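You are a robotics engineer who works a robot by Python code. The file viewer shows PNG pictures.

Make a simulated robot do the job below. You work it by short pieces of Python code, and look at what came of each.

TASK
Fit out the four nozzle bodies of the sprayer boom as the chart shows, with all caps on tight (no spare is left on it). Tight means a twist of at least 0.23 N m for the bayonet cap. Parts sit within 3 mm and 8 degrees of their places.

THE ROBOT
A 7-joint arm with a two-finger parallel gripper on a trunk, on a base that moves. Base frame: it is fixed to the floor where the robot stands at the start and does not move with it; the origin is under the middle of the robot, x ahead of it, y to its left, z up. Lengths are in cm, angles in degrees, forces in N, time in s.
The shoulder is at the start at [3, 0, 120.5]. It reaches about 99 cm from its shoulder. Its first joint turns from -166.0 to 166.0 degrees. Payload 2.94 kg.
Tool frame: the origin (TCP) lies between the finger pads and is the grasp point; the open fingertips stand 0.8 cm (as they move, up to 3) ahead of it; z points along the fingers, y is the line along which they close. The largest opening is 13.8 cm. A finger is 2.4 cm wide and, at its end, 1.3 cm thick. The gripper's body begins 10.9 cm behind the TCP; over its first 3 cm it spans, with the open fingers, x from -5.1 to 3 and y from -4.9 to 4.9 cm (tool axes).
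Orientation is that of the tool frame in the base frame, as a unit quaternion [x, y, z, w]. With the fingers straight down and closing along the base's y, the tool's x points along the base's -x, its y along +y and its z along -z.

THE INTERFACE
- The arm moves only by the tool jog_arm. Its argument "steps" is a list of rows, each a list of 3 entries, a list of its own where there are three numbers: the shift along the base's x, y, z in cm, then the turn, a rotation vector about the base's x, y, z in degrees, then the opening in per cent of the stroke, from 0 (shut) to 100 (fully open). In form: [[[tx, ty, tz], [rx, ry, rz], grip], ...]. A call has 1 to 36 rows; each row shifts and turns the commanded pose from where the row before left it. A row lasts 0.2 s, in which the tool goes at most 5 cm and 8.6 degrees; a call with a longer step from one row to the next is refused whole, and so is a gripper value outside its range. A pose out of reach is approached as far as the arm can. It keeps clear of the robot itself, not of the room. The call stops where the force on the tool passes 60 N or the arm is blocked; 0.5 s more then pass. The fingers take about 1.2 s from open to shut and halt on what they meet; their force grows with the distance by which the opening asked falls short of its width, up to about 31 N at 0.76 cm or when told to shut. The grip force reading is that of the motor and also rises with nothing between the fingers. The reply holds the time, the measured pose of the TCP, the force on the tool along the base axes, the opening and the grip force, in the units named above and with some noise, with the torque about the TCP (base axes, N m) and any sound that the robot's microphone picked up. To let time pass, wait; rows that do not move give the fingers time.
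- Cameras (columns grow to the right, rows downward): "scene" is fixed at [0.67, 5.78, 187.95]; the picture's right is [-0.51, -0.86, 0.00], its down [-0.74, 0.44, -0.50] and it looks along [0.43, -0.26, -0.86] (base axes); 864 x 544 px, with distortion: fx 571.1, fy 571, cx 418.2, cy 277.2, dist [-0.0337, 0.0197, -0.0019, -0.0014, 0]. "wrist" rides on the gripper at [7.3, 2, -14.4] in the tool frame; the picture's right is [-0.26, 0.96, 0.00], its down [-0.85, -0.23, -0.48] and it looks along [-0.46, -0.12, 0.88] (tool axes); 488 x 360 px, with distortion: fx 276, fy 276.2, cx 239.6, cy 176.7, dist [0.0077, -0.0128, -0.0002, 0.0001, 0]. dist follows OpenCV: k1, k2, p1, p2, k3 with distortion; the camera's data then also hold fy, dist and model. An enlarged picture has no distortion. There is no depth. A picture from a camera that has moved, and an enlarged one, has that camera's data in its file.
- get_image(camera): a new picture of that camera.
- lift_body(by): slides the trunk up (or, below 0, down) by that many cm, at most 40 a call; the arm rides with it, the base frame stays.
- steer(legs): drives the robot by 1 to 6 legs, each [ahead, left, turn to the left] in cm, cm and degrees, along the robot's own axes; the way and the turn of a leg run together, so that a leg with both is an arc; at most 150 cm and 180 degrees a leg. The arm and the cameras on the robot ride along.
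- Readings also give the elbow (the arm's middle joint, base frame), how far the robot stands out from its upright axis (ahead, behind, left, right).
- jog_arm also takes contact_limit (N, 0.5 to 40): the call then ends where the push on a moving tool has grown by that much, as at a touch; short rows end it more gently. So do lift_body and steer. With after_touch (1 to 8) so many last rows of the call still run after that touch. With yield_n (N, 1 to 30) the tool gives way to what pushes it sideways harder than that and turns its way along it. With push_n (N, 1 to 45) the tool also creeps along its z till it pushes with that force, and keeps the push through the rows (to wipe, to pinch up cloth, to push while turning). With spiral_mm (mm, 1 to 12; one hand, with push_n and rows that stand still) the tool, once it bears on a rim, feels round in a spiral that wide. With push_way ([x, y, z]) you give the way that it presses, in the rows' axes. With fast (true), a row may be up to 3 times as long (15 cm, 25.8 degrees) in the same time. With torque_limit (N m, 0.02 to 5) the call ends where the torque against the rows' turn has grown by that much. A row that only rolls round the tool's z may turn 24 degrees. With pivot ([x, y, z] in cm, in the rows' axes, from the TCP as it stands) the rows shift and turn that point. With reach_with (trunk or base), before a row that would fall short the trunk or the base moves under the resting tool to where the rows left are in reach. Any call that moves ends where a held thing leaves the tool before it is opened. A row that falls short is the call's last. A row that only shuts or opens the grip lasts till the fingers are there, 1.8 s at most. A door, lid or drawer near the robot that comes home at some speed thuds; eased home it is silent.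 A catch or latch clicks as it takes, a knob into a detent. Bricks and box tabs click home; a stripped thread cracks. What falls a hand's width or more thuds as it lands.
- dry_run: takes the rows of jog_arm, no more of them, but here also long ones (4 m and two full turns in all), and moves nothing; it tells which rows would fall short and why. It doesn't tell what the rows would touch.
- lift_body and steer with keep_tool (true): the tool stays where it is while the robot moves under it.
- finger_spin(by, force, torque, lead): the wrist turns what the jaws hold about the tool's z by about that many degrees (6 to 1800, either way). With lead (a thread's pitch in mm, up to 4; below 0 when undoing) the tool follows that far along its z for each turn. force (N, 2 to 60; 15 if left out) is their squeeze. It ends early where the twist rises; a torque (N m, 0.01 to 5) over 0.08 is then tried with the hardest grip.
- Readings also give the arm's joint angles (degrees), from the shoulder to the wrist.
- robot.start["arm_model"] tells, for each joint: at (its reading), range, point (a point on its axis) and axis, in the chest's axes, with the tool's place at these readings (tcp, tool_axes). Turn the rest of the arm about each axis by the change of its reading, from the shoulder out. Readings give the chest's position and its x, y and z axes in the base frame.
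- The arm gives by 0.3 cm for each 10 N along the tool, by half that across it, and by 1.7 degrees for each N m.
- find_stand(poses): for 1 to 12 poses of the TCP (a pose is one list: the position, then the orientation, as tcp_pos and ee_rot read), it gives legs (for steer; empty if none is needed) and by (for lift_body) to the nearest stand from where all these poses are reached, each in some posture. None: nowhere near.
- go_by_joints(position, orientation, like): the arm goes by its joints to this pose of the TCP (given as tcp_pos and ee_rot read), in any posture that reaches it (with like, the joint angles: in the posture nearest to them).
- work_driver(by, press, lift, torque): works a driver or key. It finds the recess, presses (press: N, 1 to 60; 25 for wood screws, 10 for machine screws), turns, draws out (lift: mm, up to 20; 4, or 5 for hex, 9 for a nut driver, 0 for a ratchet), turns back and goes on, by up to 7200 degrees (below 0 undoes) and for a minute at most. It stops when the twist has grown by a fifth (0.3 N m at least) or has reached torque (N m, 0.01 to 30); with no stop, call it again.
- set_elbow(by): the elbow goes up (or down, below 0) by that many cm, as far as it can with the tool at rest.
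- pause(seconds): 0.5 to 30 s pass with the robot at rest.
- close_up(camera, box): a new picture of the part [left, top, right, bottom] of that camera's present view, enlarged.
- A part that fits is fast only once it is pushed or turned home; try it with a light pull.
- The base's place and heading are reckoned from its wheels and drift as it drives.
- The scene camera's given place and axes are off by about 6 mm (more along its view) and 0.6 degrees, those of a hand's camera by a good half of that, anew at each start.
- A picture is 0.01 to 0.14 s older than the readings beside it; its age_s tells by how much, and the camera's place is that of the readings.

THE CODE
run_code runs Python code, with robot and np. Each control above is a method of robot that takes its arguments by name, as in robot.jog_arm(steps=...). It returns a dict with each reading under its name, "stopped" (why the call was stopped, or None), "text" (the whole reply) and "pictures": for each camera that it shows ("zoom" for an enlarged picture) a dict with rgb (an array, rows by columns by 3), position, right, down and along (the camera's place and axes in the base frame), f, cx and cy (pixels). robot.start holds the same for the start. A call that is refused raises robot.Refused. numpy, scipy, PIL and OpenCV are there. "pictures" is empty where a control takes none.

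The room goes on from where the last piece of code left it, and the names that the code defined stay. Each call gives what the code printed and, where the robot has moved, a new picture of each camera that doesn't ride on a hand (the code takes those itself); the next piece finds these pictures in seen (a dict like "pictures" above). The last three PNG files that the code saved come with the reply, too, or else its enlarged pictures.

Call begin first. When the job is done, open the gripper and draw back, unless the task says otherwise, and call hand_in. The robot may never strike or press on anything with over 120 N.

Request:
begin()

```text
The code runs in /workdir/runs/start0.
time_s: 0.0
tcp_pos: [21.57, -28.05, 121.38]
ee_rot: [0.0, 1.0, 0.0, 0.0]
contact_force: [-0.1, -0.2, 0.2]
wrist_torque: [0.01, 0.01, 0.01]
opening: 13.82
grip_force: 0.0
joint angles: [-32.3, -29.1, -66.9, 115.1, -27.1, 78.5, -25.9]
elbow: [-8.98, -11.32, 152.75]
trunk travel left (down, up): [-42.5, 2.9]
robot x, y, heading: [0.2, 0.19, 0.1]
stands out: [28.3, 28.3, 28.3, 37.3]
chest position: [-0.01, 0.07, 120.5]
chest axes: [[1.0, 0.0, 0.0], [0.0, 1.0, 0.0], [0.0, 0.0, 1.0]]
at 0 s; pictures: scene
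```

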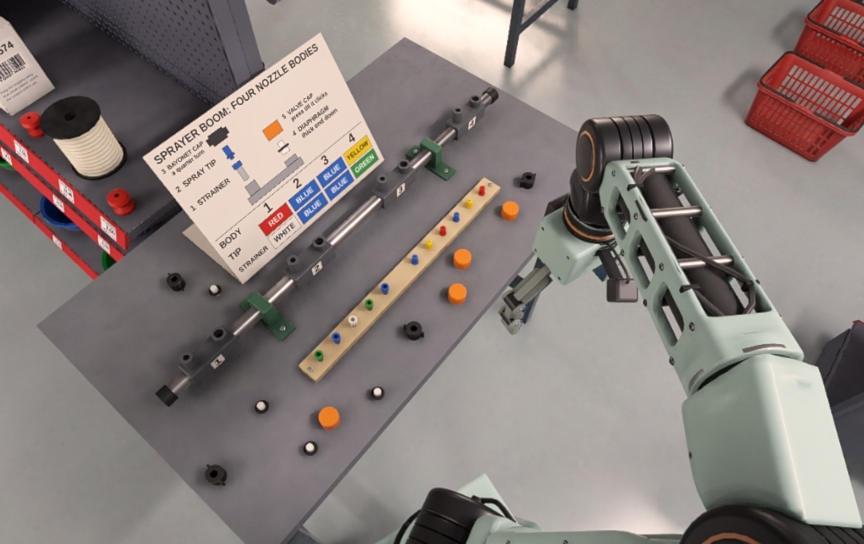

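```python
import json
print({k:(v if k!='pictures' else None) for k,v in robot.start.items()})
from PIL import Image
def save(p,name):
    Image.fromarray(p['rgb']).save(name)
r=robot.close_up(camera='scene',box=[135,25,395,290]); save(r['pictures']['zoom'],'a.png')
print({k:v for k,v in r['pictures']['zoom'].items() if k!='rgb'}, r['pictures']['zoom']['rgb'].shape)
r=robot.close_up(camera='scene',box=[280,160,550,390]); save(r['pictures']['zoom'],'b.png')
r=robot.close_up(camera='scene',box=[140,260,420,500]); save(r['pictures']['zoom'],'c.png')
```

```text
{'stopped': None, 'text': 'time_s: 0.0\ntcp_pos: [21.57, -28.05, 121.38]\nee_rot: [0.0, 1.0, 0.0, 0.0]\ncontact_force: [-0.1, -0.2, 0.2]\nwrist_torque: [0.01, 0.01, 0.01]\nopening: 13.82\ngrip_force: 0.0\njoint angles: [-32.3, -29.1, -66.9, 115.1, -27.1, 78.5, -25.9]\nelbow: [-8.98, -11.32, 152.75]\ntrunk travel left (down, up): [-42.5, 2.9]\nrobot x, y, heading: [0.2, 0.19, 0.1]\nstands out: [28.3, 28.3, 28.3, 37.3]\nchest position: [-0.01, 0.07, 120.5]\nchest axes: [[1.0, 0.0, 0.0], [0.0, 1.0, 0.0], [0.0, 0.0, 1.0]]', 'time_s': 0.0, 'tcp_pos': [21.57, -28.05, 121.38], 'ee_rot': [0.0, 1.0, 0.0, 0.0], 'contact_force': [-0.1, -0.2, 0.2], 'wrist_torque': [0.01, 0.01, 0.01], 'opening': 13.82, 'grip_force': 0.0, 'joint angles': [-32.3, -29.1, -66.9, 115.1, -27.1, 78.5, -25.9], 'elbow': [-8.98, -11.32, 152.75], 'trunk travel left (down, up)': [-42.5, 2.9], 'robot x, y, heading': [0.2, 0.19, 0.1], 'stands out': [28.3, 28.3, 28.3, 37.3], 'chest position': [-0.01, 0.07, 120.5], 'chest axes': [[1.0, 0.0, 0.0], [0.0, 1.0, 0.0], [0.0, 0.0, 1.0]], 'pictures': None, 'arm_model': {'at': [-32.27, -29.07, -66.94, 115.13, -27.15, 78.52, -25.93], 'range': [[-164.0, 164.0], [-84.0, 118.0], [-147.0, 147.0], [2.0, 147.0], [-164.0, 164.0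], [-115.0, 115.0], [-172.0, 172.0]], 'point': [[3.0, 0.0, -14.0], [3.0, 0.0, 0.0], [-1.44, -2.8, 9.44], [-9.12, -11.38, 32.12], [0.61, -17.84, 32.87], [21.59, -28.05, 28.14], [21.59, -28.05, 21.14]], 'axis': [[0.0, 0.0, -1.0], [-0.5339, 0.8455, 0.0], [-0.4108, -0.2594, 0.874], [0.4708, 0.7606, 0.4471], [0.8813, -0.4286, -0.1989], [0.4374, 0.8993, -0.0001], [0.0, -0.0001, -1.0]], 'slides': [False, False, False, False, False, False, False], 'tcp': [21.59, -28.05, 0.94], 'tool_axes': [[-1.0, 0.0001, 0.0], [0.0001, 1.0, -0.0001], [0.0, -0.0001, -1.0]]}}
{'position': array([  0.67,   5.78, 187.95]), 'right': array([-0.5143, -0.8576,  0.    ]), 'down': array([-0.7414,  0.4446, -0.5026]), 'along': array([ 0.431 , -0.2585, -0.8645]), 'f': 1163.8, 'cx': 746.0, 'cy': 517.0, 'age_s': 0.097} (544, 864, 3)
at 0 s; pictures: a.png, b.png, c.png
```

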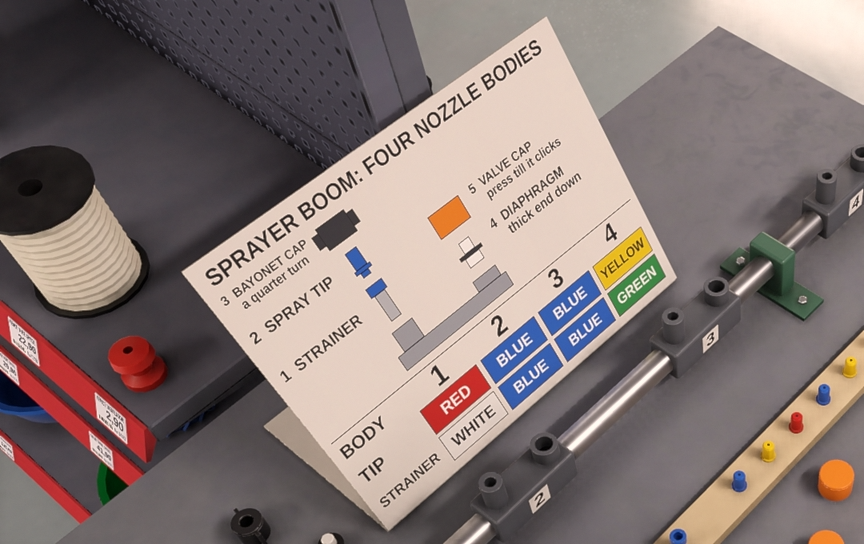

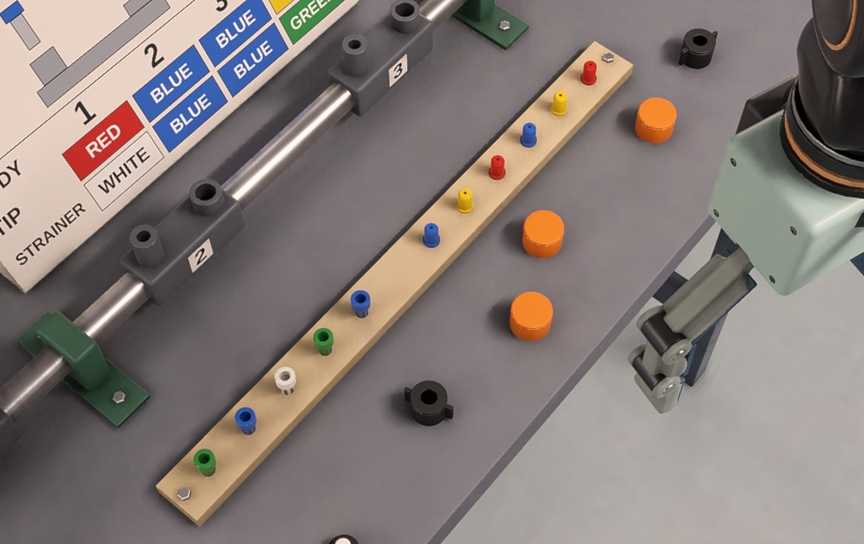

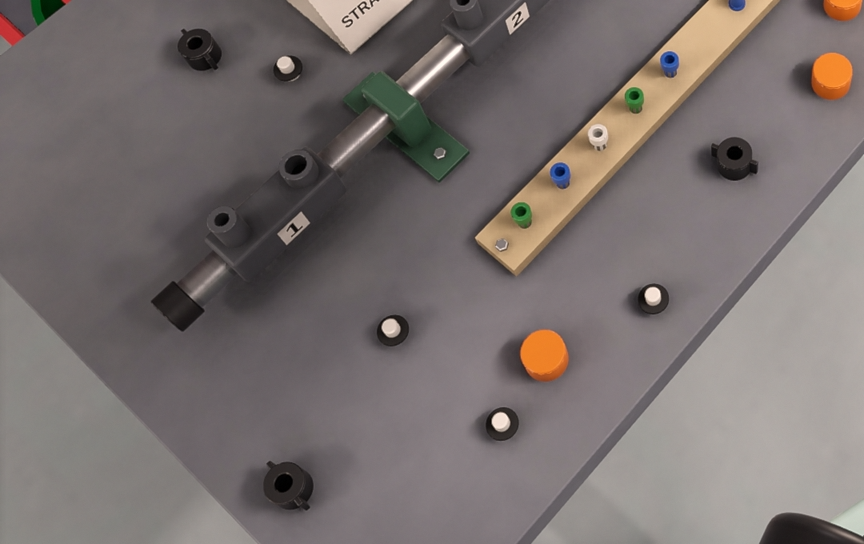

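```python
r=robot.close_up(camera='scene',box=[190,110,334,200]); save(r['pictures']['zoom'],'a.png')
r=robot.close_up(camera='scene',box=[240,380,400,470]); save(r['pictures']['zoom'],'b.png')
r=robot.close_up(camera='scene',box=[290,280,434,370]); save(r['pictures']['zoom'],'c.png')
```

```text
at 0 s; pictures: a.png, b.png, c.png
```

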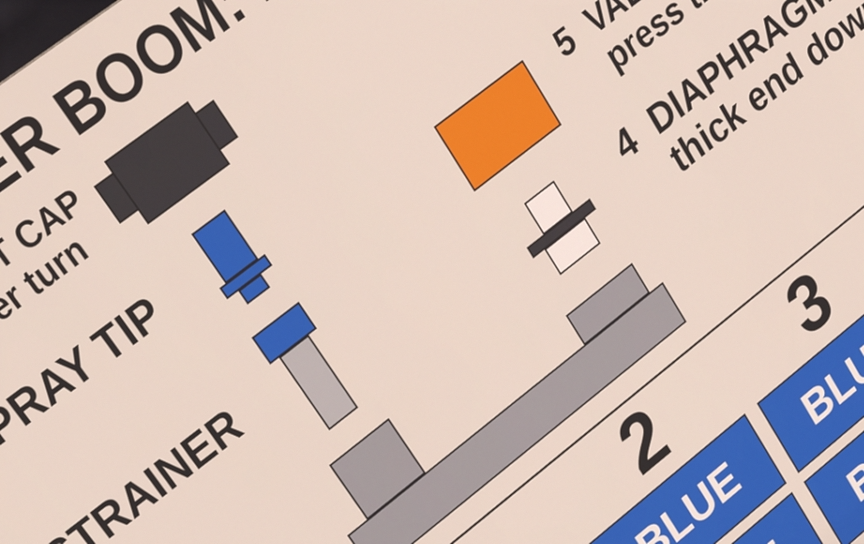

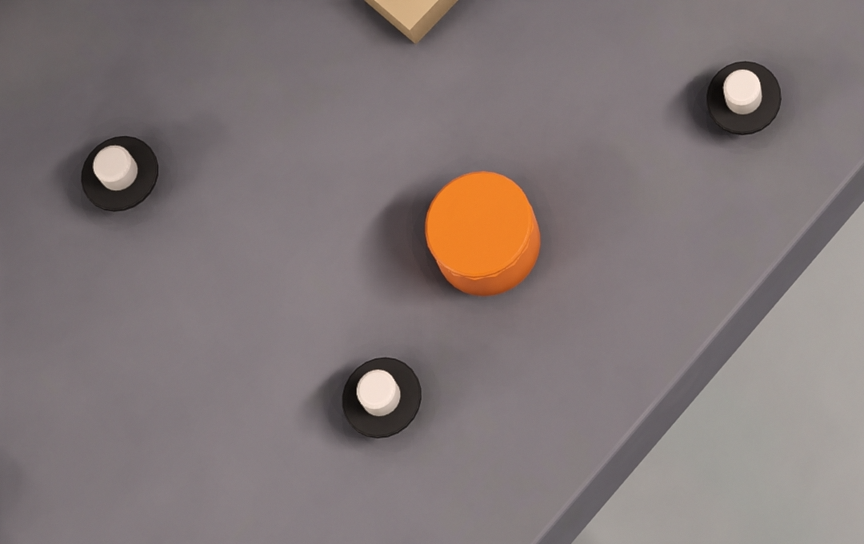

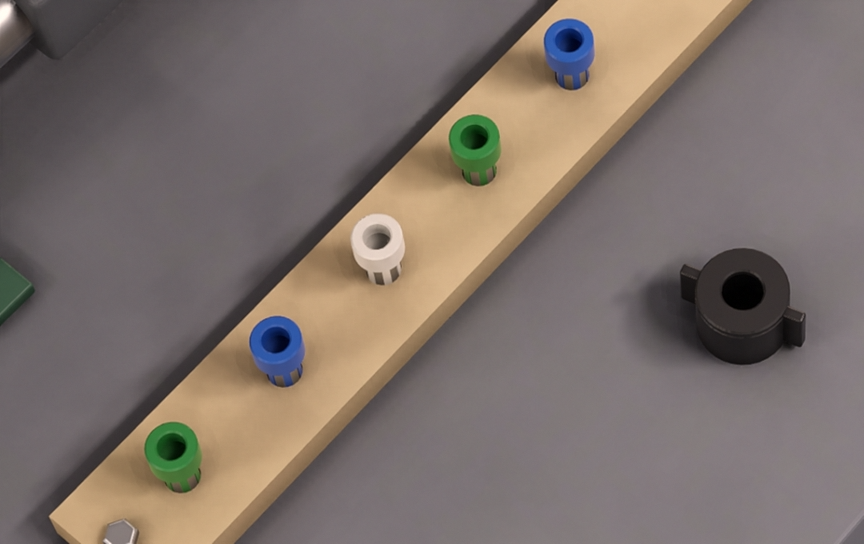

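```python
import cv2, time
from scipy.spatial.transform import Rotation as Rot
np.set_printoptions(precision=3,suppress=True,linewidth=160)
def ray(p,u,v):
    fx=p['f']; fy=p.get('fy',fx)
    K=np.array([[fx,0,p['cx']],[0,fy,p['cy']],[0,0,1.]])
    d=np.array(p.get('dist',[0,0,0,0,0]),float)
    xy=cv2.undistortPoints(np.array([[[u,v]]],float),K,d)[0,0]
    w=np.array(p['right'])*xy[0]+np.array(p['down'])*xy[1]+np.array(p['along'])
    return np.array(p['position'],float), w/np.linalg.norm(w)
def onz(p,u,v,z):
    o,w=ray(p,u,v); return o+w*(z-o[2])/w[2]
def proj(p,X):
    X=np.atleast_2d(np.array(X,float))-np.array(p['position'])
    R=np.array([p['right'],p['down'],p['along']])
    c=X@R.T
    fx=p['f']; fy=p.get('fy',fx)
    K=np.array([[fx,0,p['cx']],[0,fy,p['cy']],[0,0,1.]])
    d=np.array(p.get('dist',[0,0,0,0,0]),float)
    return cv2.projectPoints(c,np.zeros(3),np.zeros(3),K,d)[0][:,0]
def tri(rays):
    A=np.zeros((3,3)); b=np.zeros(3)
    for o,w in rays:
        M=np.eye(3)-np.outer(w,w); A+=M; b+=M@o
    X=np.linalg.solve(A,b)
    return X,[np.linalg.norm(np.cross(X-o,w)) for o,w in rays]
r=robot.get_image(camera='wrist'); W0=r['pictures']['wrist']; save(W0,'a.png')
print({k:v for k,v in W0.items() if k!='rgb'})
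print(r['text'])
S0=robot.start['pictures']['scene']
print({k:v for k,v in S0.items() if k!='rgb'})
for z in (80,90,100):
    print(z,[onz(S0,*uv,z) for uv in [(37,325),(405,38),(283,540),(578,135),(187,357),(457,110)]])
```

```text
{'position': array([ 14.51, -26.06, 135.8 ]), 'right': array([ 0.263,  0.965, -0.001]), 'down': array([ 0.849, -0.231,  0.474]), 'along': array([ 0.458, -0.126, -0.88 ]), 'f': 276.0, 'cx': 239.6, 'cy': 176.7, 'fy': 276.2, 'dist': array([ 0.008, -0.013, -0.   ,  0.   ,  0.   ]), 'model': 'radial', 'age_s': 0.03}
taken
{'position': array([  0.67,   5.78, 187.95]), 'right': array([-0.514, -0.858,  0.   ]), 'down': array([-0.741,  0.445, -0.503]), 'along': array([ 0.431, -0.259, -0.865]), 'f': 571.1, 'cx': 418.2, 'cy': 277.2, 'fy': 571.0, 'dist': array([-0.034,  0.02 , -0.002, -0.001,  0.   ]), 'model': 'radial', 'age_s': 0.097}
80 [array([85.61 , 48.251, 80.   ]), array([125.298, -64.542,  80.   ]), array([21.214, 20.789, 80.   ]), array([ 69.565, -83.439,  80.   ]), array([62.503, 23.416, 80.   ]), array([ 92.994, -61.561,  80.   ])]
90 [array([77.742, 44.316, 90.   ]), array([113.753, -58.027,  90.   ]), array([19.311, 19.399, 90.   ]), array([ 63.183, -75.174,  90.   ]), array([56.775, 21.782, 90.   ]), array([ 84.442, -55.323,  90.   ])]
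100 [array([ 69.873,  40.382, 100.   ]), array([102.208, -51.513, 100.   ]), array([ 17.408,  18.008, 100.   ]), array([ 56.801, -66.909, 100.   ]), array([ 51.047,  20.148, 100.   ]), array([ 75.889, -49.085, 100.   ])]
at 0 s; pictures: a.png
```

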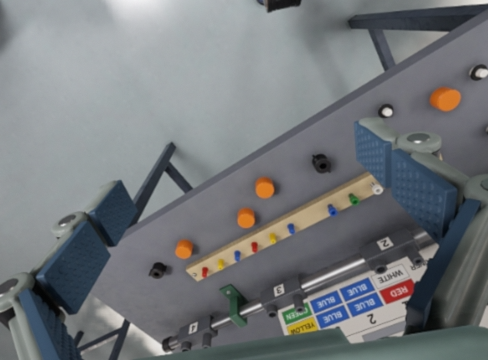

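```python
pairs={'or1':((457,292),(265,186)),'or2':((462,257),(246,217)),'or3':((510,209),(184,248)),'or0':((329,416),(446,98)),'bay':((414,329),(321,162)),'bay4':((527,178),(157,269)),'tipR':((482,188),(205,271)),'strB':((385,286),(332,209))}
for k,(a,b) in pairs.items():
    print(k,tri([ray(S0,*a),ray(W0,*b)]))
```

```text
or1 (array([ 43.137, -28.712,  88.079]), [np.float64(0.42685494869599316), np.float64(0.426854948695989)])
or2 (array([ 50.241, -34.533,  86.917]), [np.float64(0.32139386751539384), np.float64(0.32139386751537347)])
or3 (array([ 56.689, -51.811,  84.67 ]), [np.float64(0.13176812706907953), np.float64(0.1317681270690615)])
or0 (array([33.538,  4.224, 89.316]), [np.float64(0.15800379845442813), np.float64(0.15800379845441434)])
bay (array([ 40.429, -17.216,  88.583]), [np.float64(0.3495616667951322), np.float64(0.34956166679514705)])
bay4 (array([ 63.26 , -62.076,  82.661]), [np.float64(0.1340888655335387), np.float64(0.13408886553352642)])
tipR (array([ 63.641, -48.611,  86.594]), [np.float64(0.25097549807337066), np.float64(0.2509754980733656)])
strB (array([ 50.865, -16.711,  89.816]), [np.float64(0.37421032704829355), np.float64(0.37421032704829155)])
at 0 s; pictures: none, as the robot has not moved
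```

```python
R0=Rot.from_quat([0,1,0,0])
ST={'r':robot.start,'grip':100.0}
def upd(r):
    if 'tcp_pos' in r: ST['r']=r
    return r
def pos(): return np.array(ST['r']['tcp_pos'],float)
def rot(): return Rot.from_quat(ST['r']['ee_rot'])
def ori(yaw,tilt=0): 
    return Rot.from_euler('z',yaw,degrees=True)*Rot.from_euler('y',tilt,degrees=True)*R0
def yaw_of(R=None):
    R=rot() if R is None else R
    return (R*R0.inv()).as_euler('zyx',degrees=True)
def brief(r):
    return 't %.1f pos %s ypr %s F %s T %s open %.2f gf %.1f stop %s'%(r['time_s'],np.array(r['tcp_pos']),yaw_of(Rot.from_quat(r['ee_rot'])).round(2),r['contact_force'],r['wrist_torque'],r['opening'],r['grip_force'],r['stopped'])
def jog(steps,**k):
    return upd(robot.jog_arm(steps=[[list(map(float,a)),list(map(float,b)),float(g)] for a,b,g in steps],**k))
def rows_to(P,R,g,step=3.0,rstep=7.0):
    d=np.array(P,float)-pos(); rv=(R*rot().inv()).as_rotvec(degrees=True) if R is not None else np.zeros(3)
    n=int(max(1,np.ceil(np.linalg.norm(d)/step),np.ceil(np.linalg.norm(rv)/rstep)))
    return [[d/n,rv/n,g] for i in range(n)]
def move(P,R=None,g=None,step=3.0,rstep=7.0,**k):
    if g is not None: ST['grip']=g
    rows=rows_to(P,R,ST['grip'],step,rstep)
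    while rows:
        r=jog(rows[:36],**k); rows=rows[36:]
        if r['stopped']: print('STOP',r['stopped']); break
    return r
def wimg():
    return robot.get_image(camera='wrist')['pictures']['wrist']
r=move([35,-10,118],ori(22)); print(r['text'])
W1=wimg(); save(W1,'a.png')
```

```text
time_s: 2.1
tcp_pos: [35.05, -10.24, 118.04]
ee_rot: [-0.192, 0.981, -0.003, 0.0]
contact_force: [0.2, 0.3, -0.2]
wrist_torque: [0.02, -0.04, 0.01]
opening: 13.82
grip_force: 0.0
joint angles: [-54.3, -12.9, -63.5, 119.3, -12.9, 67.0, -25.5]
elbow: [1.69, -7.18, 155.92]
joints allow a turn about the tool's z of: [210.0, -200.0]
trunk travel left (down, up): [-42.5, 2.9]
robot x, y, heading: [0.2, 0.19, 0.1]
stands out: [40.4, 28.3, 28.3, 28.3]
chest position: [-0.04, 0.06, 120.45]
chest axes: [[1.0, 0.0, 0.0003], [0.0, 1.0, 0.0001], [-0.0003, -0.0001, 1.0]]
at 2 s; pictures: scene, a.png
```

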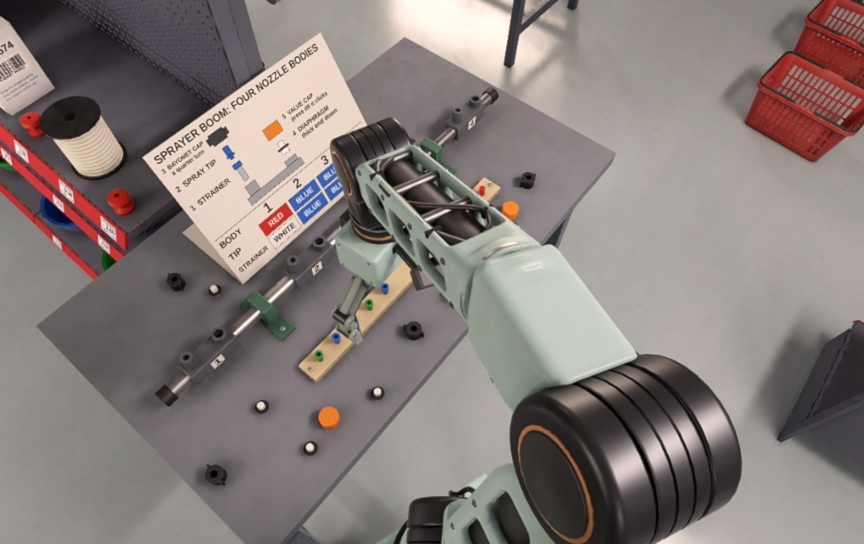

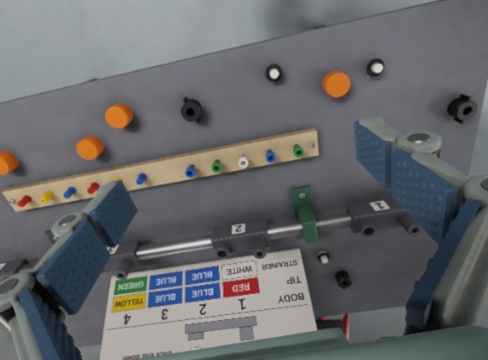

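```python
for i in range(4):
    r=upd(robot.pause(seconds=0.5)); p=wimg()
    Rc=np.array([p['right'],p['down'],p['along']]).T
    print(r['tcp_pos'],r['ee_rot'],r['joint angles'],p['position'],rot().inv().apply(p['position']-pos()),[float(x) for x in p['along']])
print(repr(p['dist']), p['position'].tolist())
pairs={'or1':((457,292),(265,186),(119,115)),'or2':((462,257),(246,217),(90,147)),'or0':((329,416),(446,98),(337,83)),'bay':((414,329),(321,162),(191,110)),'tipR':((482,188),(205,271),(21,203)),'strB':((385,286),(332,209),(191,173))}
for k,(a,b,c) in pairs.items():
    print(k,tri([ray(W0,*b),ray(W1,*c)]), tri([ray(S0,*a),ray(W0,*b),ray(W1,*c)]))
```

```text
[35.05, -10.27, 118.04] [-0.19, 0.982, -0.001, 0.002] [-54.1, -13.2, -63.4, 119.4, -13.0, 66.9, -25.5] [ 27.4  -10.89 132.49] [  7.278   2.239 -14.482] [0.4747, 0.054, -0.8784]
[35.05, -10.27, 118.04] [-0.19, 0.982, -0.001, 0.002] [-54.1, -13.2, -63.4, 119.4, -13.0, 66.9, -25.5] [ 27.4  -10.9  132.49] [  7.282   2.23  -14.482] [0.4747, 0.054, -0.8784]
[35.05, -10.27, 118.04] [-0.19, 0.982, -0.001, 0.002] [-54.1, -13.2, -63.4, 119.4, -13.0, 66.9, -25.5] [ 27.4  -10.89 132.49] [  7.278   2.239 -14.482] [0.4747, 0.0539, -0.8785]
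[35.05, -10.27, 118.04] [-0.19, 0.982, -0.001, 0.002] [-54.1, -13.2, -63.4, 119.4, -13.0, 66.9, -25.5] [ 27.4  -10.89 132.49] [  7.278   2.239 -14.482] [0.4746, 0.0539, -0.8785]
array([ 0.008, -0.013, -0.   ,  0.   ,  0.   ]) [27.4, -10.89, 132.49]
or1 (array([ 41.588, -28.479,  90.142]), [np.float64(0.11943862869928983), np.float64(0.1194386286992873)]) (array([ 42.096, -28.474,  89.826]), [np.float64(0.6799581495385055), np.float64(0.38098711599485063), np.float64(0.36975336379137225)])
or2 (array([ 47.705, -33.815,  90.08 ]), [np.float64(0.06659223464474094), np.float64(0.06659223464476034)]) (array([ 48.541, -33.976,  89.361]), [np.float64(0.7433604951210182), np.float64(0.3166035374777707), np.float64(0.5090191494406516)])
or0 (array([33.073,  3.853, 89.937]), [np.float64(0.06535255902765119), np.float64(0.06535255902765)]) (array([33.322,  4.115, 89.551]), [np.float64(0.30372367000776734), np.float64(0.06151522450111277), np.float64(0.25289433723531946)])
bay (array([ 39.6  , -17.405,  89.624]), [np.float64(0.12434191328691667), np.float64(0.12434191328690394)]) (array([ 40.015, -17.317,  89.24 ]), [np.float64(0.49825188679367893), np.float64(0.29316033594895674), np.float64(0.3000082306328526)])
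tipR (array([ 58.804, -46.239,  91.888]), [np.float64(0.45930543309034305), np.float64(0.45930543309035265)]) (array([ 60.36 , -46.929,  90.675]), [np.float64(0.8484648200319013), np.float64(0.7126165374627994), np.float64(0.6910674648687634)])
strB (array([ 50.103, -16.835,  90.589]), [np.float64(0.2406186834620915), np.float64(0.24061868346207796)]) (array([ 50.67 , -16.82 ,  90.076]), [np.float64(0.385437690464507), np.float64(0.4085645628382261), np.float64(0.2289532664937599)])
at 4 s; pictures: scene
```

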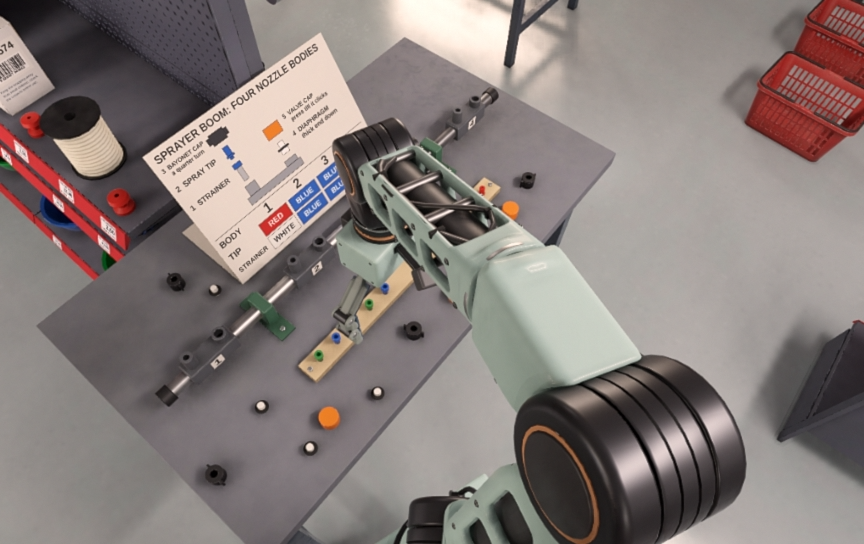

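```python
CAL=[]
def snap(tag=None):
    r=upd(robot.pause(seconds=0.5)); p=wimg()
    p['tcp']=pos(); p['R']=rot(); p['q']=np.array(r['joint angles'])
    return p
def camtool(p):
    Rc=np.array([p['right'],p['down'],p['along']]).T
    return p['R'].inv().apply(p['position']-p['tcp']), (p['R'].inv()*Rot.from_matrix(Rc)).as_rotvec(degrees=True)
for P,y in [([35,-10,118],22),([35,-10,108],22),([40,-10,106],-20),([40,-10,106],-65),([38,-5,106],22),([38,-10,106],65),([38,-10,106],110),([38,-15,106],22)]:
    r=move(P,ori(y)); p=snap(); CAL.append(p)
    print(brief(ST['r']),camtool(p))
im=np.vstack([np.hstack([c['rgb'] for c in CAL[i:i+3]]+[np.zeros_like(CAL[0]['rgb'])]*(3-len(CAL[i:i+3]))) for i in (0,3,6)])
Image.fromarray(im).save('a.png')
```

```text
t 5.2 pos [ 34.99 -10.11 118.04] ypr [22.01  0.25  0.07] F [0.4, 0.2, -0.2] T [-0.03, -0.02, -0.03] open 13.82 gf 0.1 stop None (array([  7.135,   2.127, -14.429]), array([-19.943, -26.048, 102.926]))
t 6.9 pos [ 35.13  -9.65 108.  ] ypr [22.01  0.   -0.  ] F [-0.5, 0.3, 0.6] T [0.02, -0.01, 0.01] open 13.82 gf 0.0 stop None (array([  7.289,   2.008, -14.48 ]), array([-19.838, -26.008, 102.836]))
t 9.2 pos [ 39.88 -10.02 106.  ] ypr [-19.92   0.17   0.38] F [-0.5, 0.5, 0.5] T [0.01, -0.03, 0.0] open 13.82 gf 0.2 stop None (array([  7.458,   2.025, -14.443]), array([-20.009, -26.123, 102.665]))
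t 11.5 pos [ 40.07 -10.   105.91] ypr [-64.84  -0.04  -0.16] F [-0.2, 1.4, 0.2] T [-0.02, -0.01, -0.02] open 13.82 gf 0.0 stop None (array([  7.383,   1.899, -14.502]), array([-19.79 , -26.139, 102.842]))
t 14.8 pos [ 37.87  -5.05 106.17] ypr [21.9  -0.4  -0.27] F [-1.0, 0.1, -0.8] T [0.01, 0.04, 0.0] open 13.82 gf 0.0 stop None (array([  7.124,   1.929, -14.308]), array([-19.755, -25.935, 102.782]))
t 17.2 pos [ 38.    -9.9  105.86] ypr [65.09  0.22  0.13] F [0.7, -1.5, 0.6] T [0.0, 0.02, -0.03] open 13.82 gf 0.1 stop None (array([  7.279,   1.841, -14.505]), array([-19.884, -26.064, 102.781]))
t 19.4 pos [ 38.07 -10.06 106.11] ypr [109.95  -0.16   0.03] F [0.8, -0.1, 0.5] T [0.01, 0.0, 0.01] open 13.82 gf 0.1 stop None (array([  7.208,   1.84 , -14.412]), array([-19.871, -26.058, 102.709]))
t 22.9 pos [ 37.91 -14.89 106.  ] ypr [21.79  0.02  0.11] F [0.0, -0.3, -0.4] T [-0.03, 0.01, 0.0] open 13.82 gf 0.1 stop None (array([  7.187,   1.999, -14.389]), array([-19.701, -25.991, 102.779]))
at 23 s; pictures: scene, a.png
```

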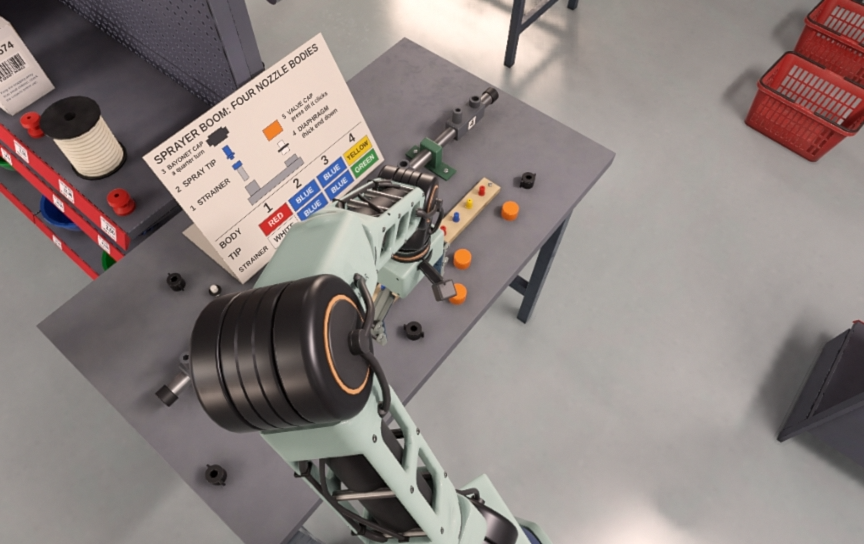

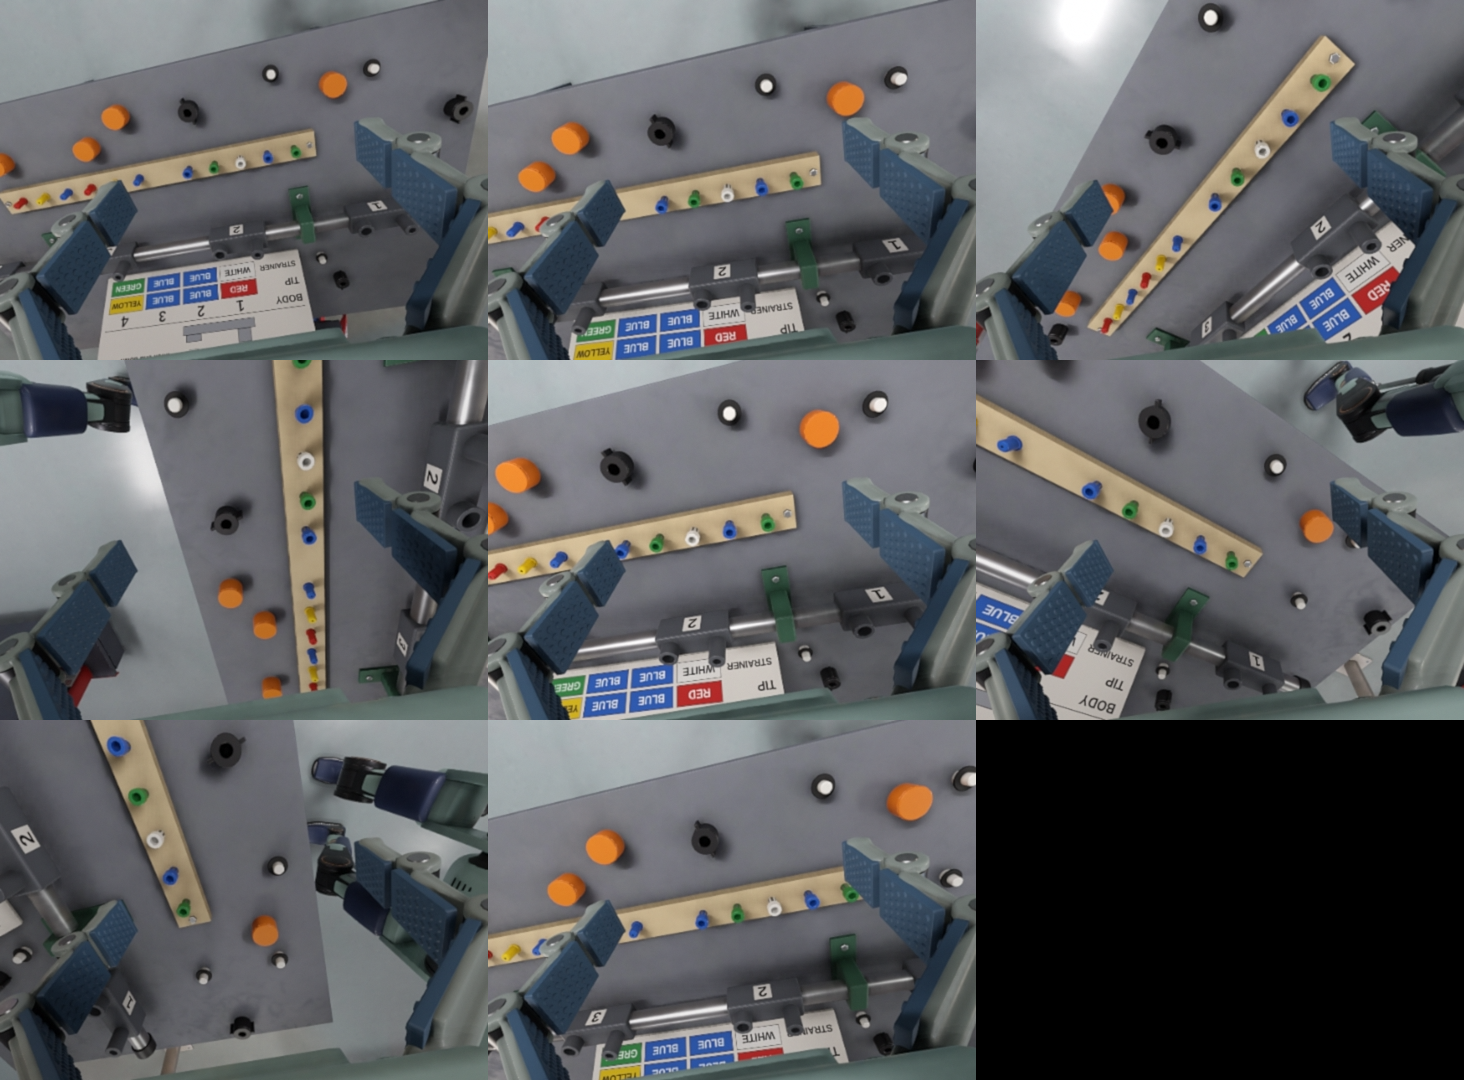

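```python
z=robot.close_up(camera='wrist',box=[200,150,322,240])['pictures']['zoom']; save(z,'a.png')
print({k:v for k,v in z.items() if k!='rgb'},z['rgb'].shape)
sift=cv2.SIFT_create(contrastThreshold=0.015)
def fmask():
    m=np.full((360,488),255,np.uint8)
    cv2.fillPoly(m,[np.array([[0,255],[60,205],[122,172],[145,212],[85,310],[85,360],[0,360]]),np.array([[350,115],[380,110],[445,128],[488,170],[488,360],[400,360],[420,240],[352,172]]),np.array([[80,345],[488,315],[488,360],[80,360]])],0)
    return m
FM=fmask()
def feats(p):
    g=cv2.cvtColor(p['rgb'],cv2.COLOR_RGB2GRAY)
    g=cv2.resize(g,None,fx=2,fy=2,interpolation=cv2.INTER_CUBIC)
    k,d=sift.detectAndCompute(g,cv2.resize(FM,None,fx=2,fy=2,interpolation=cv2.INTER_NEAREST))
    return (np.array([x.pt for x in k])+0.5-0.25)/2-0.5,d
F=[feats(p) for p in CAL]
M=[]
bf=cv2.BFMatcher()
for i in range(len(CAL)):
    for j in range(i+1,len(CAL)):
        ms=bf.knnMatch(F[i][1],F[j][1],k=2); n=0; res=[]
        for a,b in ms:
            if a.distance<0.75*b.distance:
                X,e=tri([ray(CAL[i],*F[i][0][a.queryIdx]),ray(CAL[j],*F[j][0][a.trainIdx])])
                if e[0]<0.6 and 84<X[2]<105: M.append((i,j,F[i][0][a.queryIdx],F[j][0][a.trainIdx],X)); n+=1; res.append(e[0])
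        print(i,j,n,np.round(np.median(res),3) if n else '',end=' | ')
```

```text
{'position': array([ 30.5 , -15.73, 120.39]), 'right': array([-0.114,  0.993,  0.   ]), 'down': array([0.875, 0.101, 0.474]), 'along': array([ 0.471,  0.054, -0.881]), 'f': 1103.5, 'cx': 158.4, 'cy': 106.6, 'age_s': 0.023} (360, 488, 3)
0 1 118 0.033 | 0 2 72 0.074 | 0 3 21 0.193 | 0 4 100 0.028 | 0 5 50 0.08 | 0 6 16 0.218 | 0 7 66 0.081 | 1 2 95 0.119 | 1 3 22 0.225 | 1 4 176 0.042 | 1 5 68 0.067 | 1 6 29 0.213 | 1 7 142 0.037 | 2 3 49 0.114 | 2 4 90 0.071 | 2 5 28 0.237 | 2 6 18 0.338 | 2 7 78 0.061 | 3 4 26 0.207 | 3 5 5 0.329 | 3 6 13 0.331 | 3 7 15 0.155 | 4 5 63 0.127 | 4 6 24 0.245 | 4 7 101 0.028 | 5 6 49 0.147 | 5 7 73 0.053 | 6 7 14 0.148 |
at 23 s; pictures: a.png
```

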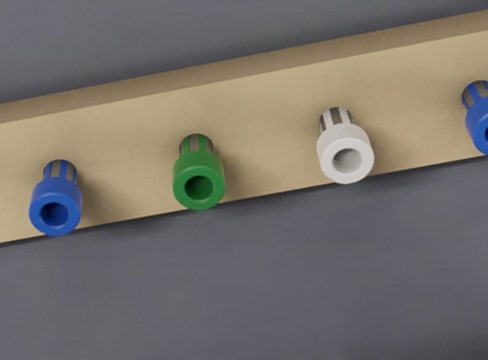

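```python
from scipy.optimize import least_squares
def camR(p):
    return Rot.from_matrix(np.array([p['right'],p['down'],p['along']]).T)
def norm_xy(p,uv):
    fx=p['f']; fy=p.get('fy',fx)
    K=np.array([[fx,0,p['cx']],[0,fy,p['cy']],[0,0,1.]])
    return cv2.undistortPoints(np.array(uv,float).reshape(-1,1,2),K,np.array(p.get('dist',[0]*5),float))[:,0]
ct=np.array([camtool(p)[0] for p in CAL]); print(ct.mean(0),ct.std(0))
RCT=Rot.concatenate([p['R'].inv()*camR(p) for p in CAL]).mean(); print(RCT.as_matrix().T)
I=np.array([m[0] for m in M]); J=np.array([m[1] for m in M])
A=np.array([np.r_[norm_xy(CAL[m[0]],m[2])[0],1] for m in M]); B=np.array([np.r_[norm_xy(CAL[m[1]],m[3])[0],1] for m in M])
def epi(x,usetcp=False,per=False):
    Rs=[];Ps=[]
    for n,p in enumerate(CAL):
        if usetcp: Rt=p['R']; P=p['tcp']+Rt.apply(ct.mean(0))
        else: Rt=camR(p)*RCT.inv(); P=p['position']
        P=P+Rt.apply([x[0],x[1],0]); R=Rt*RCT*Rot.from_rotvec(x[2:5],degrees=True)
        if per:
            P=P+x[5+6*n:8+6*n]; R=Rot.from_rotvec(x[8+6*n:11+6*n],degrees=True)*R
        Rs.append(R.as_matrix()); Ps.append(P)
    Rs=np.array(Rs);Ps=np.array(Ps)
    a=np.einsum('nij,nj->ni',Rs[I],A); b=np.einsum('nij,nj->ni',Rs[J],B); t=Ps[J]-Ps[I]
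    na=np.cross(t,b); nb=np.cross(t,a)
    e=np.einsum('ni,ni->n',a,na)
    la=np.einsum('nji,nj->ni',Rs[I],na)[:,:2]; lb=np.einsum('nji,nj->ni',Rs[J],nb)[:,:2]
    return 276*e/np.sqrt((la**2).sum(1)+(lb**2).sum(1))
for u in (False,True):
    s=least_squares(epi,np.zeros(5),args=(u,),loss='cauchy',f_scale=0.3)
    C=np.linalg.inv(s.jac.T@s.jac)*0.3**2
    print(u,s.x,np.sqrt(np.diag(C)),np.median(np.abs(s.fun)),np.median(np.abs(epi(np.zeros(5),u))))
    if not u:
        XC=s.x.copy()
        for i in range(8): print([round(float(np.median(s.fun[(I==i)&(J==j)])),2) for j in range(i+1,8)])
```

```text
[  7.258   1.958 -14.433] [0.111 0.093 0.062]
[[-0.263  0.965  0.001]
 [-0.849 -0.231 -0.476]
 [-0.459 -0.126  0.88 ]]
False [-0.313  0.194  0.15   0.152 -0.138] [0.021 0.019 0.028 0.035 0.051] 0.36309058730472543 0.7023290718913037
[0.2, 0.0, -0.05, -0.09, 0.14, -0.12, 0.53]
[-0.0, 0.13, -0.29, 0.2, -0.36, 0.28]
[-0.01, 0.24, 0.0, -0.54, 0.39]
[0.47, -0.23, -0.29, 0.13]
[-0.33, -0.57, -0.08]
[-0.47, 0.56]
[-0.2]
[]
True [-0.01  -0.155 -0.061  0.734 -0.403] [0.026 0.02  0.03  0.036 0.042] 0.4108537205892247 0.7483347867209428
at 23 s; pictures: none, as the robot has not moved
```

```python
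def cost(x,u,sp,sr):
    pr=x[5:].reshape(-1,6)/np.array([sp]*3+[sr]*3)
    e=epi(x,u,True)/0.25
    e=np.sign(e)*np.sqrt(2*np.log1p(e**2/2))
    return np.r_[e,pr.ravel(),x[:2]/0.35,x[2:5]/0.35]
for u in (False,True):
    s=least_squares(cost,np.zeros(5+48),args=(u,0.1,0.15))
    print(u,s.x[:5],np.median(np.abs(epi(s.x,u,True)))); print(s.x[5:].reshape(-1,6)); print(s.x[5:].reshape(-1,6).std(0))
```

```text
False [-0.117  0.22  -0.089  0.182  0.05 ] 0.18182061099518854
[[-0.112 -0.025 -0.072  0.01  -0.1    0.055]
 [ 0.058 -0.02  -0.06  -0.003  0.052  0.04 ]
 [ 0.081  0.045 -0.025 -0.047  0.089 -0.001]
 [-0.001  0.008 -0.007  0.01  -0.002  0.12 ]
 [ 0.009  0.032  0.067  0.056 -0.001 -0.032]
 [ 0.046  0.059 -0.059  0.048 -0.022  0.004]
 [-0.034 -0.002  0.115 -0.038  0.073 -0.134]
 [-0.047 -0.097  0.04  -0.027 -0.001 -0.046]]
[0.059 0.046 0.063 0.035 0.056 0.071]
True [-0.037  0.125 -0.112  0.267 -0.045] 0.18388095487447043
[[-0.08   0.094 -0.055  0.146 -0.137 -0.053]
 [-0.005 -0.033 -0.016  0.021  0.075  0.012]
 [-0.019  0.101 -0.007 -0.067 -0.038  0.114]
 [-0.029 -0.042  0.043  0.002  0.05   0.033]
 [ 0.121  0.024 -0.06   0.037  0.104 -0.001]
 [ 0.056 -0.045  0.009  0.06  -0.079  0.008]
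 [-0.052 -0.013  0.104 -0.021  0.032 -0.056]
 [ 0.007 -0.085 -0.015 -0.108  0.088 -0.028]]
[0.059 0.063 0.05  0.073 0.081 0.051]
at 23 s; pictures: none, as the robot has not moved
```

```python
TG=[([35,-10,118],22),([35,-10,108],22),([40,-10,106],-20),([40,-10,106],-65),([38,-5,106],22),([38,-10,106],65),([38,-10,106],110),([38,-15,106],22)]
cP=np.array([35,-10,118.]); cR=ori(22)
mP=np.array([35.05,-10.27,118.04]); mR=Rot.from_quat([-0.19,0.982,-0.001,0.002])
for p,(P,y) in zip(CAL,TG):
    cP=cP+np.array(P)-mP; cR=ori(y)*mR.inv()*cR
    p['cP']=cP.copy(); p['cR']=cR; mP=p['tcp']; mR=p['R']
    Rt=camR(p)*RCT.inv()
    print(cP,yaw_of(cR),'| tcp-cmd',mP-cP,(mR*cR.inv()).as_rotvec(degrees=True),'| cam-cmd',p['position']-Rt.apply(ct.mean(0))-cP,(Rt*cR.inv()).as_rotvec(degrees=True))
CAL_=CAL
CAL=[dict(p,tcp=p['cP'],R=p['cR']) for p in CAL_]
s=least_squares(epi,np.zeros(5),args=(True,),loss='cauchy',f_scale=0.3); print(s.x,np.median(np.abs(s.fun)))
s=least_squares(cost,np.zeros(5+48),args=(True,0.1,0.15))
print(s.x[:5],np.median(np.abs(epi(s.x,True,True)))); print(s.x[5:].reshape(-1,6)); print(s.x[5:].reshape(-1,6).std(0))
CAL=CAL_
```

```text
[ 34.95  -9.73 117.96] [22.099  0.247  0.069] | tcp-cmd [ 0.04 -0.38  0.08] [-0.     0.    -0.086] | cam-cmd [ 0.1   -0.169  0.081] [ 0.1   -0.028 -0.209]
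[ 34.96  -9.62 107.92] [22.086  0.    -0.   ] | tcp-cmd [ 0.17 -0.03  0.08] [ 0.    -0.    -0.072] | cam-cmd [0.114 0.005 0.122] [ 0.017  0.037 -0.108]
[ 39.83  -9.97 105.92] [-19.928   0.     -0.   ] | tcp-cmd [ 0.05 -0.05  0.08] [0.378 0.166 0.004] | cam-cmd [-0.071  0.081  0.11 ] [0.329 0.022 0.118]
[ 39.95  -9.95 105.92] [-65.004   0.151  -0.385] | tcp-cmd [ 0.12 -0.05 -0.01] [ 0.227 -0.185  0.168] | cam-cmd [-0.014  0.026  0.062] [ 0.186 -0.119  0.09 ]
[ 37.88  -4.95 106.01] [21.832 -0.216 -0.198] | tcp-cmd [-0.01 -0.1   0.16] [-0.074 -0.187  0.068] | cam-cmd [ 0.095 -0.082  0.019] [-0.102 -0.065  0.094]
[ 38.01  -9.9  105.84] [64.932  0.187 -0.074] | tcp-cmd [-0.01 -0.    0.02] [0.206 0.033 0.159] | cam-cmd [ 0.09  -0.06   0.096] [0.238 0.022 0.167]
[ 38.01 -10.   105.98] [109.84   -0.168  -0.122] | tcp-cmd [ 0.06 -0.06  0.13] [0.15  0.009 0.111] | cam-cmd [0.147 0.034 0.112] [0.177 0.001 0.187]
[ 37.94 -14.94 105.87] [21.89   0.15  -0.014] | tcp-cmd [-0.03  0.05  0.13] [ 0.126 -0.128 -0.102] | cam-cmd [-0.005  0.093  0.071] [ 0.036 -0.024 -0.09 ]
[ 0.056  0.568  0.025 -0.302 -0.196] 0.4259986961472403
[-0.042  0.175 -0.039  0.16  -0.033] 0.1833757142479309
[[-0.08  -0.109 -0.011  0.002 -0.124 -0.17 ]
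 [ 0.116  0.029 -0.016 -0.065  0.096 -0.077]
 [ 0.025  0.071  0.005  0.126  0.106  0.091]
 [-0.003 -0.012 -0.014 -0.016 -0.064  0.172]
 [ 0.039  0.027 -0.024 -0.125 -0.05   0.054]
 [ 0.047 -0.011 -0.071  0.145  0.027  0.137]
 [-0.048  0.011  0.102 -0.017  0.071 -0.043]
 [-0.097 -0.007  0.029 -0.071 -0.009 -0.144]]
[0.067 0.049 0.047 0.088 0.077 0.121]
at 23 s; pictures: none, as the robot has not moved
```

```python
px={'N1':(186,357,94),'V1':(218,333,94),'N2':(293,260,94),'V2':(320,241,94),'N3':(382,182,94),'V3':(404,166,94),'N4':(457,110,94),'V4':(475,99,94),
'sG1':(318,354,91),'sB1':(336,337,91),'sW':(352,319,91),'sG2':(369,302,91),'sB2':(385,286,91),
'tB1':(415,257,90.5),'tY1':(429,242,90.5),'tR1':(443,229,90.5),'tB2':(456,215,90.5),'tY2':(469,201,90.5),'tR2':(482,188,90.5),
'bA':(215,473,90),'bB':(175,280,90),'bC':(414,328,90),'bD':(528,177,90),
'dA':(261,406,90),'dB':(310,447,90),'dC':(377,392,90),'dD':(214,289,90),
'oA':(328,416,90),'oB':(457,292,90),'oC':(462,256,90),'oD':(510,208,90),
'c_far_l':(37,325,87.5),'c_far_r':(405,38,87.5),'c_near_r':(615,153,87.5),'e_near':(283,540,87.5),'e_left':(240,540,87.5),'ch_bl':(242,283,87.5),'ch_br':(383,160,87.5),'ch_back':(183,232,87.5)}
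W={k:onz(S0,*v) for k,v in px.items()}
d=W['c_near_r']-W['e_near']; print('edge heading',np.degrees(np.arctan2(d[1],d[0]))+90)
d=W['N4']-W['N1']; print('boom heading',np.degrees(np.arctan2(d[1],d[0]))+90)
d=W['tR2']-W['sG1']; print('rack heading',np.degrees(np.arctan2(d[1],d[0]))+90)
RT=Rot.from_euler('z',23,degrees=True)
for k,v in W.items(): print(k,v.round(1),RT.inv().apply(v).round(1))
print(robot.dry_run(steps=rows_to([30,-25,115],ori(-70),100) and [[list(map(float,a)),list(map(float,b)),100.] for a,b,g in rows_to([30,-25,115],ori(-140),100)])['text'])
```

```text
edge heading 19.674797105052974
boom heading 19.639026928500243
rack heading 19.501513105731902
N1 [54.6 21.3 94. ] [58.6 -1.7 94. ]
V1 [56.1 14.7 94. ] [57.4 -8.4 94. ]
N2 [63.3 -3.5 94. ] [ 56.9 -27.9  94. ]
V2 [64.6 -9.9 94. ] [ 55.6 -34.4  94. ]
N3 [ 71.3 -27.7  94. ] [ 54.8 -53.4  94. ]
V3 [ 72.8 -33.9  94. ] [ 53.7 -59.6  94. ]
N4 [ 81.  -52.8  94. ] [ 53.9 -80.3  94. ]
V4 [ 81.9 -58.4  94. ] [ 52.6 -85.7  94. ]
sG1 [44.5  0.8 91. ] [ 41.3 -16.7  91. ]
sB1 [45.8 -3.6 91. ] [ 40.8 -21.2  91. ]
sW [47.6 -7.8 91. ] [ 40.8 -25.8  91. ]
sG2 [ 49.1 -12.3  91. ] [ 40.4 -30.5  91. ]
sB2 [ 50.6 -16.6  91. ] [ 40.1 -35.1  91. ]
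tB1 [ 53.6 -25.2  90.5] [ 39.5 -44.2  90.5]
tY1 [ 55.3 -29.5  90.5] [ 39.3 -48.8  90.5]
tR1 [ 56.5 -33.7  90.5] [ 38.9 -53.1  90.5]
tB2 [ 58.2 -38.   90.5] [ 38.7 -57.7  90.5]
tY2 [ 59.8 -42.4  90.5] [ 38.5 -62.4  90.5]
tR2 [ 61.3 -46.8  90.5] [ 38.2 -67.   90.5]
bA [34.5 24.9 90. ] [41.5  9.4 90. ]
bB [73.7 18.3 90. ] [ 75. -12.  90.]
bC [ 40.4 -17.1  90. ] [ 30.5 -31.5  90. ]
bD [ 59.  -57.6  90. ] [ 31.8 -76.   90. ]
dA [41.2 13.7 90. ] [43.3 -3.5 90. ]
dB [30.3  9.4 90. ] [31.6 -3.2 90. ]
dC [33.  -5.1 90. ] [ 28.4 -17.6  90. ]
dD [67.8 12.3 90. ] [ 67.2 -15.2  90. ]
oA [33.6  4.4 90. ] [32.6 -9.1 90. ]
oB [ 42.7 -28.3  90. ] [ 28.3 -42.7  90. ]
oC [ 49.2 -33.7  90. ] [ 32.1 -50.2  90. ]
oD [ 54.1 -49.1  90. ] [ 30.6 -66.4  90. ]
c_far_l [79.7 45.3 87.5] [91.1 10.6 87.5]
c_far_r [116.6 -59.7  87.5] [  84.1 -100.5   87.5]
c_near_r [ 55.8 -81.1  87.5] [ 19.7 -96.5  87.5]
e_near [19.8 19.7 87.5] [25.9 10.4 87.5]
e_left [23.3 25.7 87.5] [31.5 14.6 87.5]
ch_bl [67.9  7.1 87.5] [ 65.3 -20.   87.5]
ch_br [ 81.8 -33.4  87.5] [ 62.2 -62.7  87.5]
ch_back [86.2 13.2 87.5] [ 84.5 -21.6  87.5]
every row is in reach
at 23 s; pictures: scene
```

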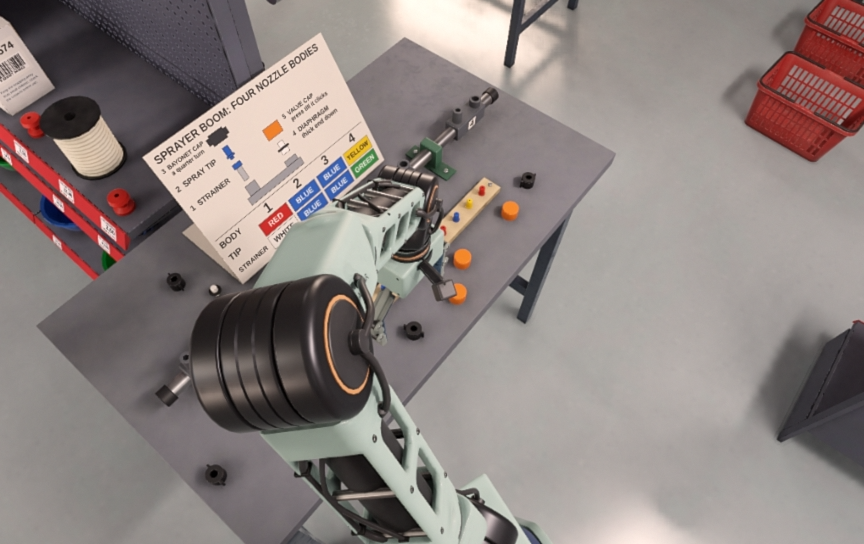

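```python
RT=Rot.from_euler('z',19.6,degrees=True)
r=move([38,-15,118],ori(22))
r=move([28,-35,118],ori(60)); r=move([28,-35,118],ori(130)); print(r['text'])
p=snap(); save(p,'a.png')
r=move([28,-35,118],ori(90,0)); p2=snap()
Image.fromarray(np.hstack([p['rgb'],p2['rgb']])).resize((1952,720)).save('a.png')
```

```text
time_s: 29.2
tcp_pos: [28.18, -34.85, 118.01]
ee_rot: [0.906, -0.424, 0.0, 0.002]
contact_force: [-0.5, -1.0, 0.1]
wrist_torque: [-0.02, -0.05, 0.0]
opening: 13.82
grip_force: 0.2
joint angles: [99.9, 14.7, 53.6, 102.8, -12.9, 68.9, -172.3]
elbow: [3.68, -11.33, 154.53]
joints allow a turn about the tool's z of: [350.0, -40.0]
trunk travel left (down, up): [-42.5, 2.9]
robot x, y, heading: [0.2, 0.19, 0.1]
stands out: [35.7, 28.3, 28.3, 43.9]
chest position: [-0.01, 0.09, 120.45]
chest axes: [[1.0, 0.0, 0.0], [0.0, 1.0, -0.0003], [0.0, 0.0003, 1.0]]
at 32 s; pictures: scene, a.png
```

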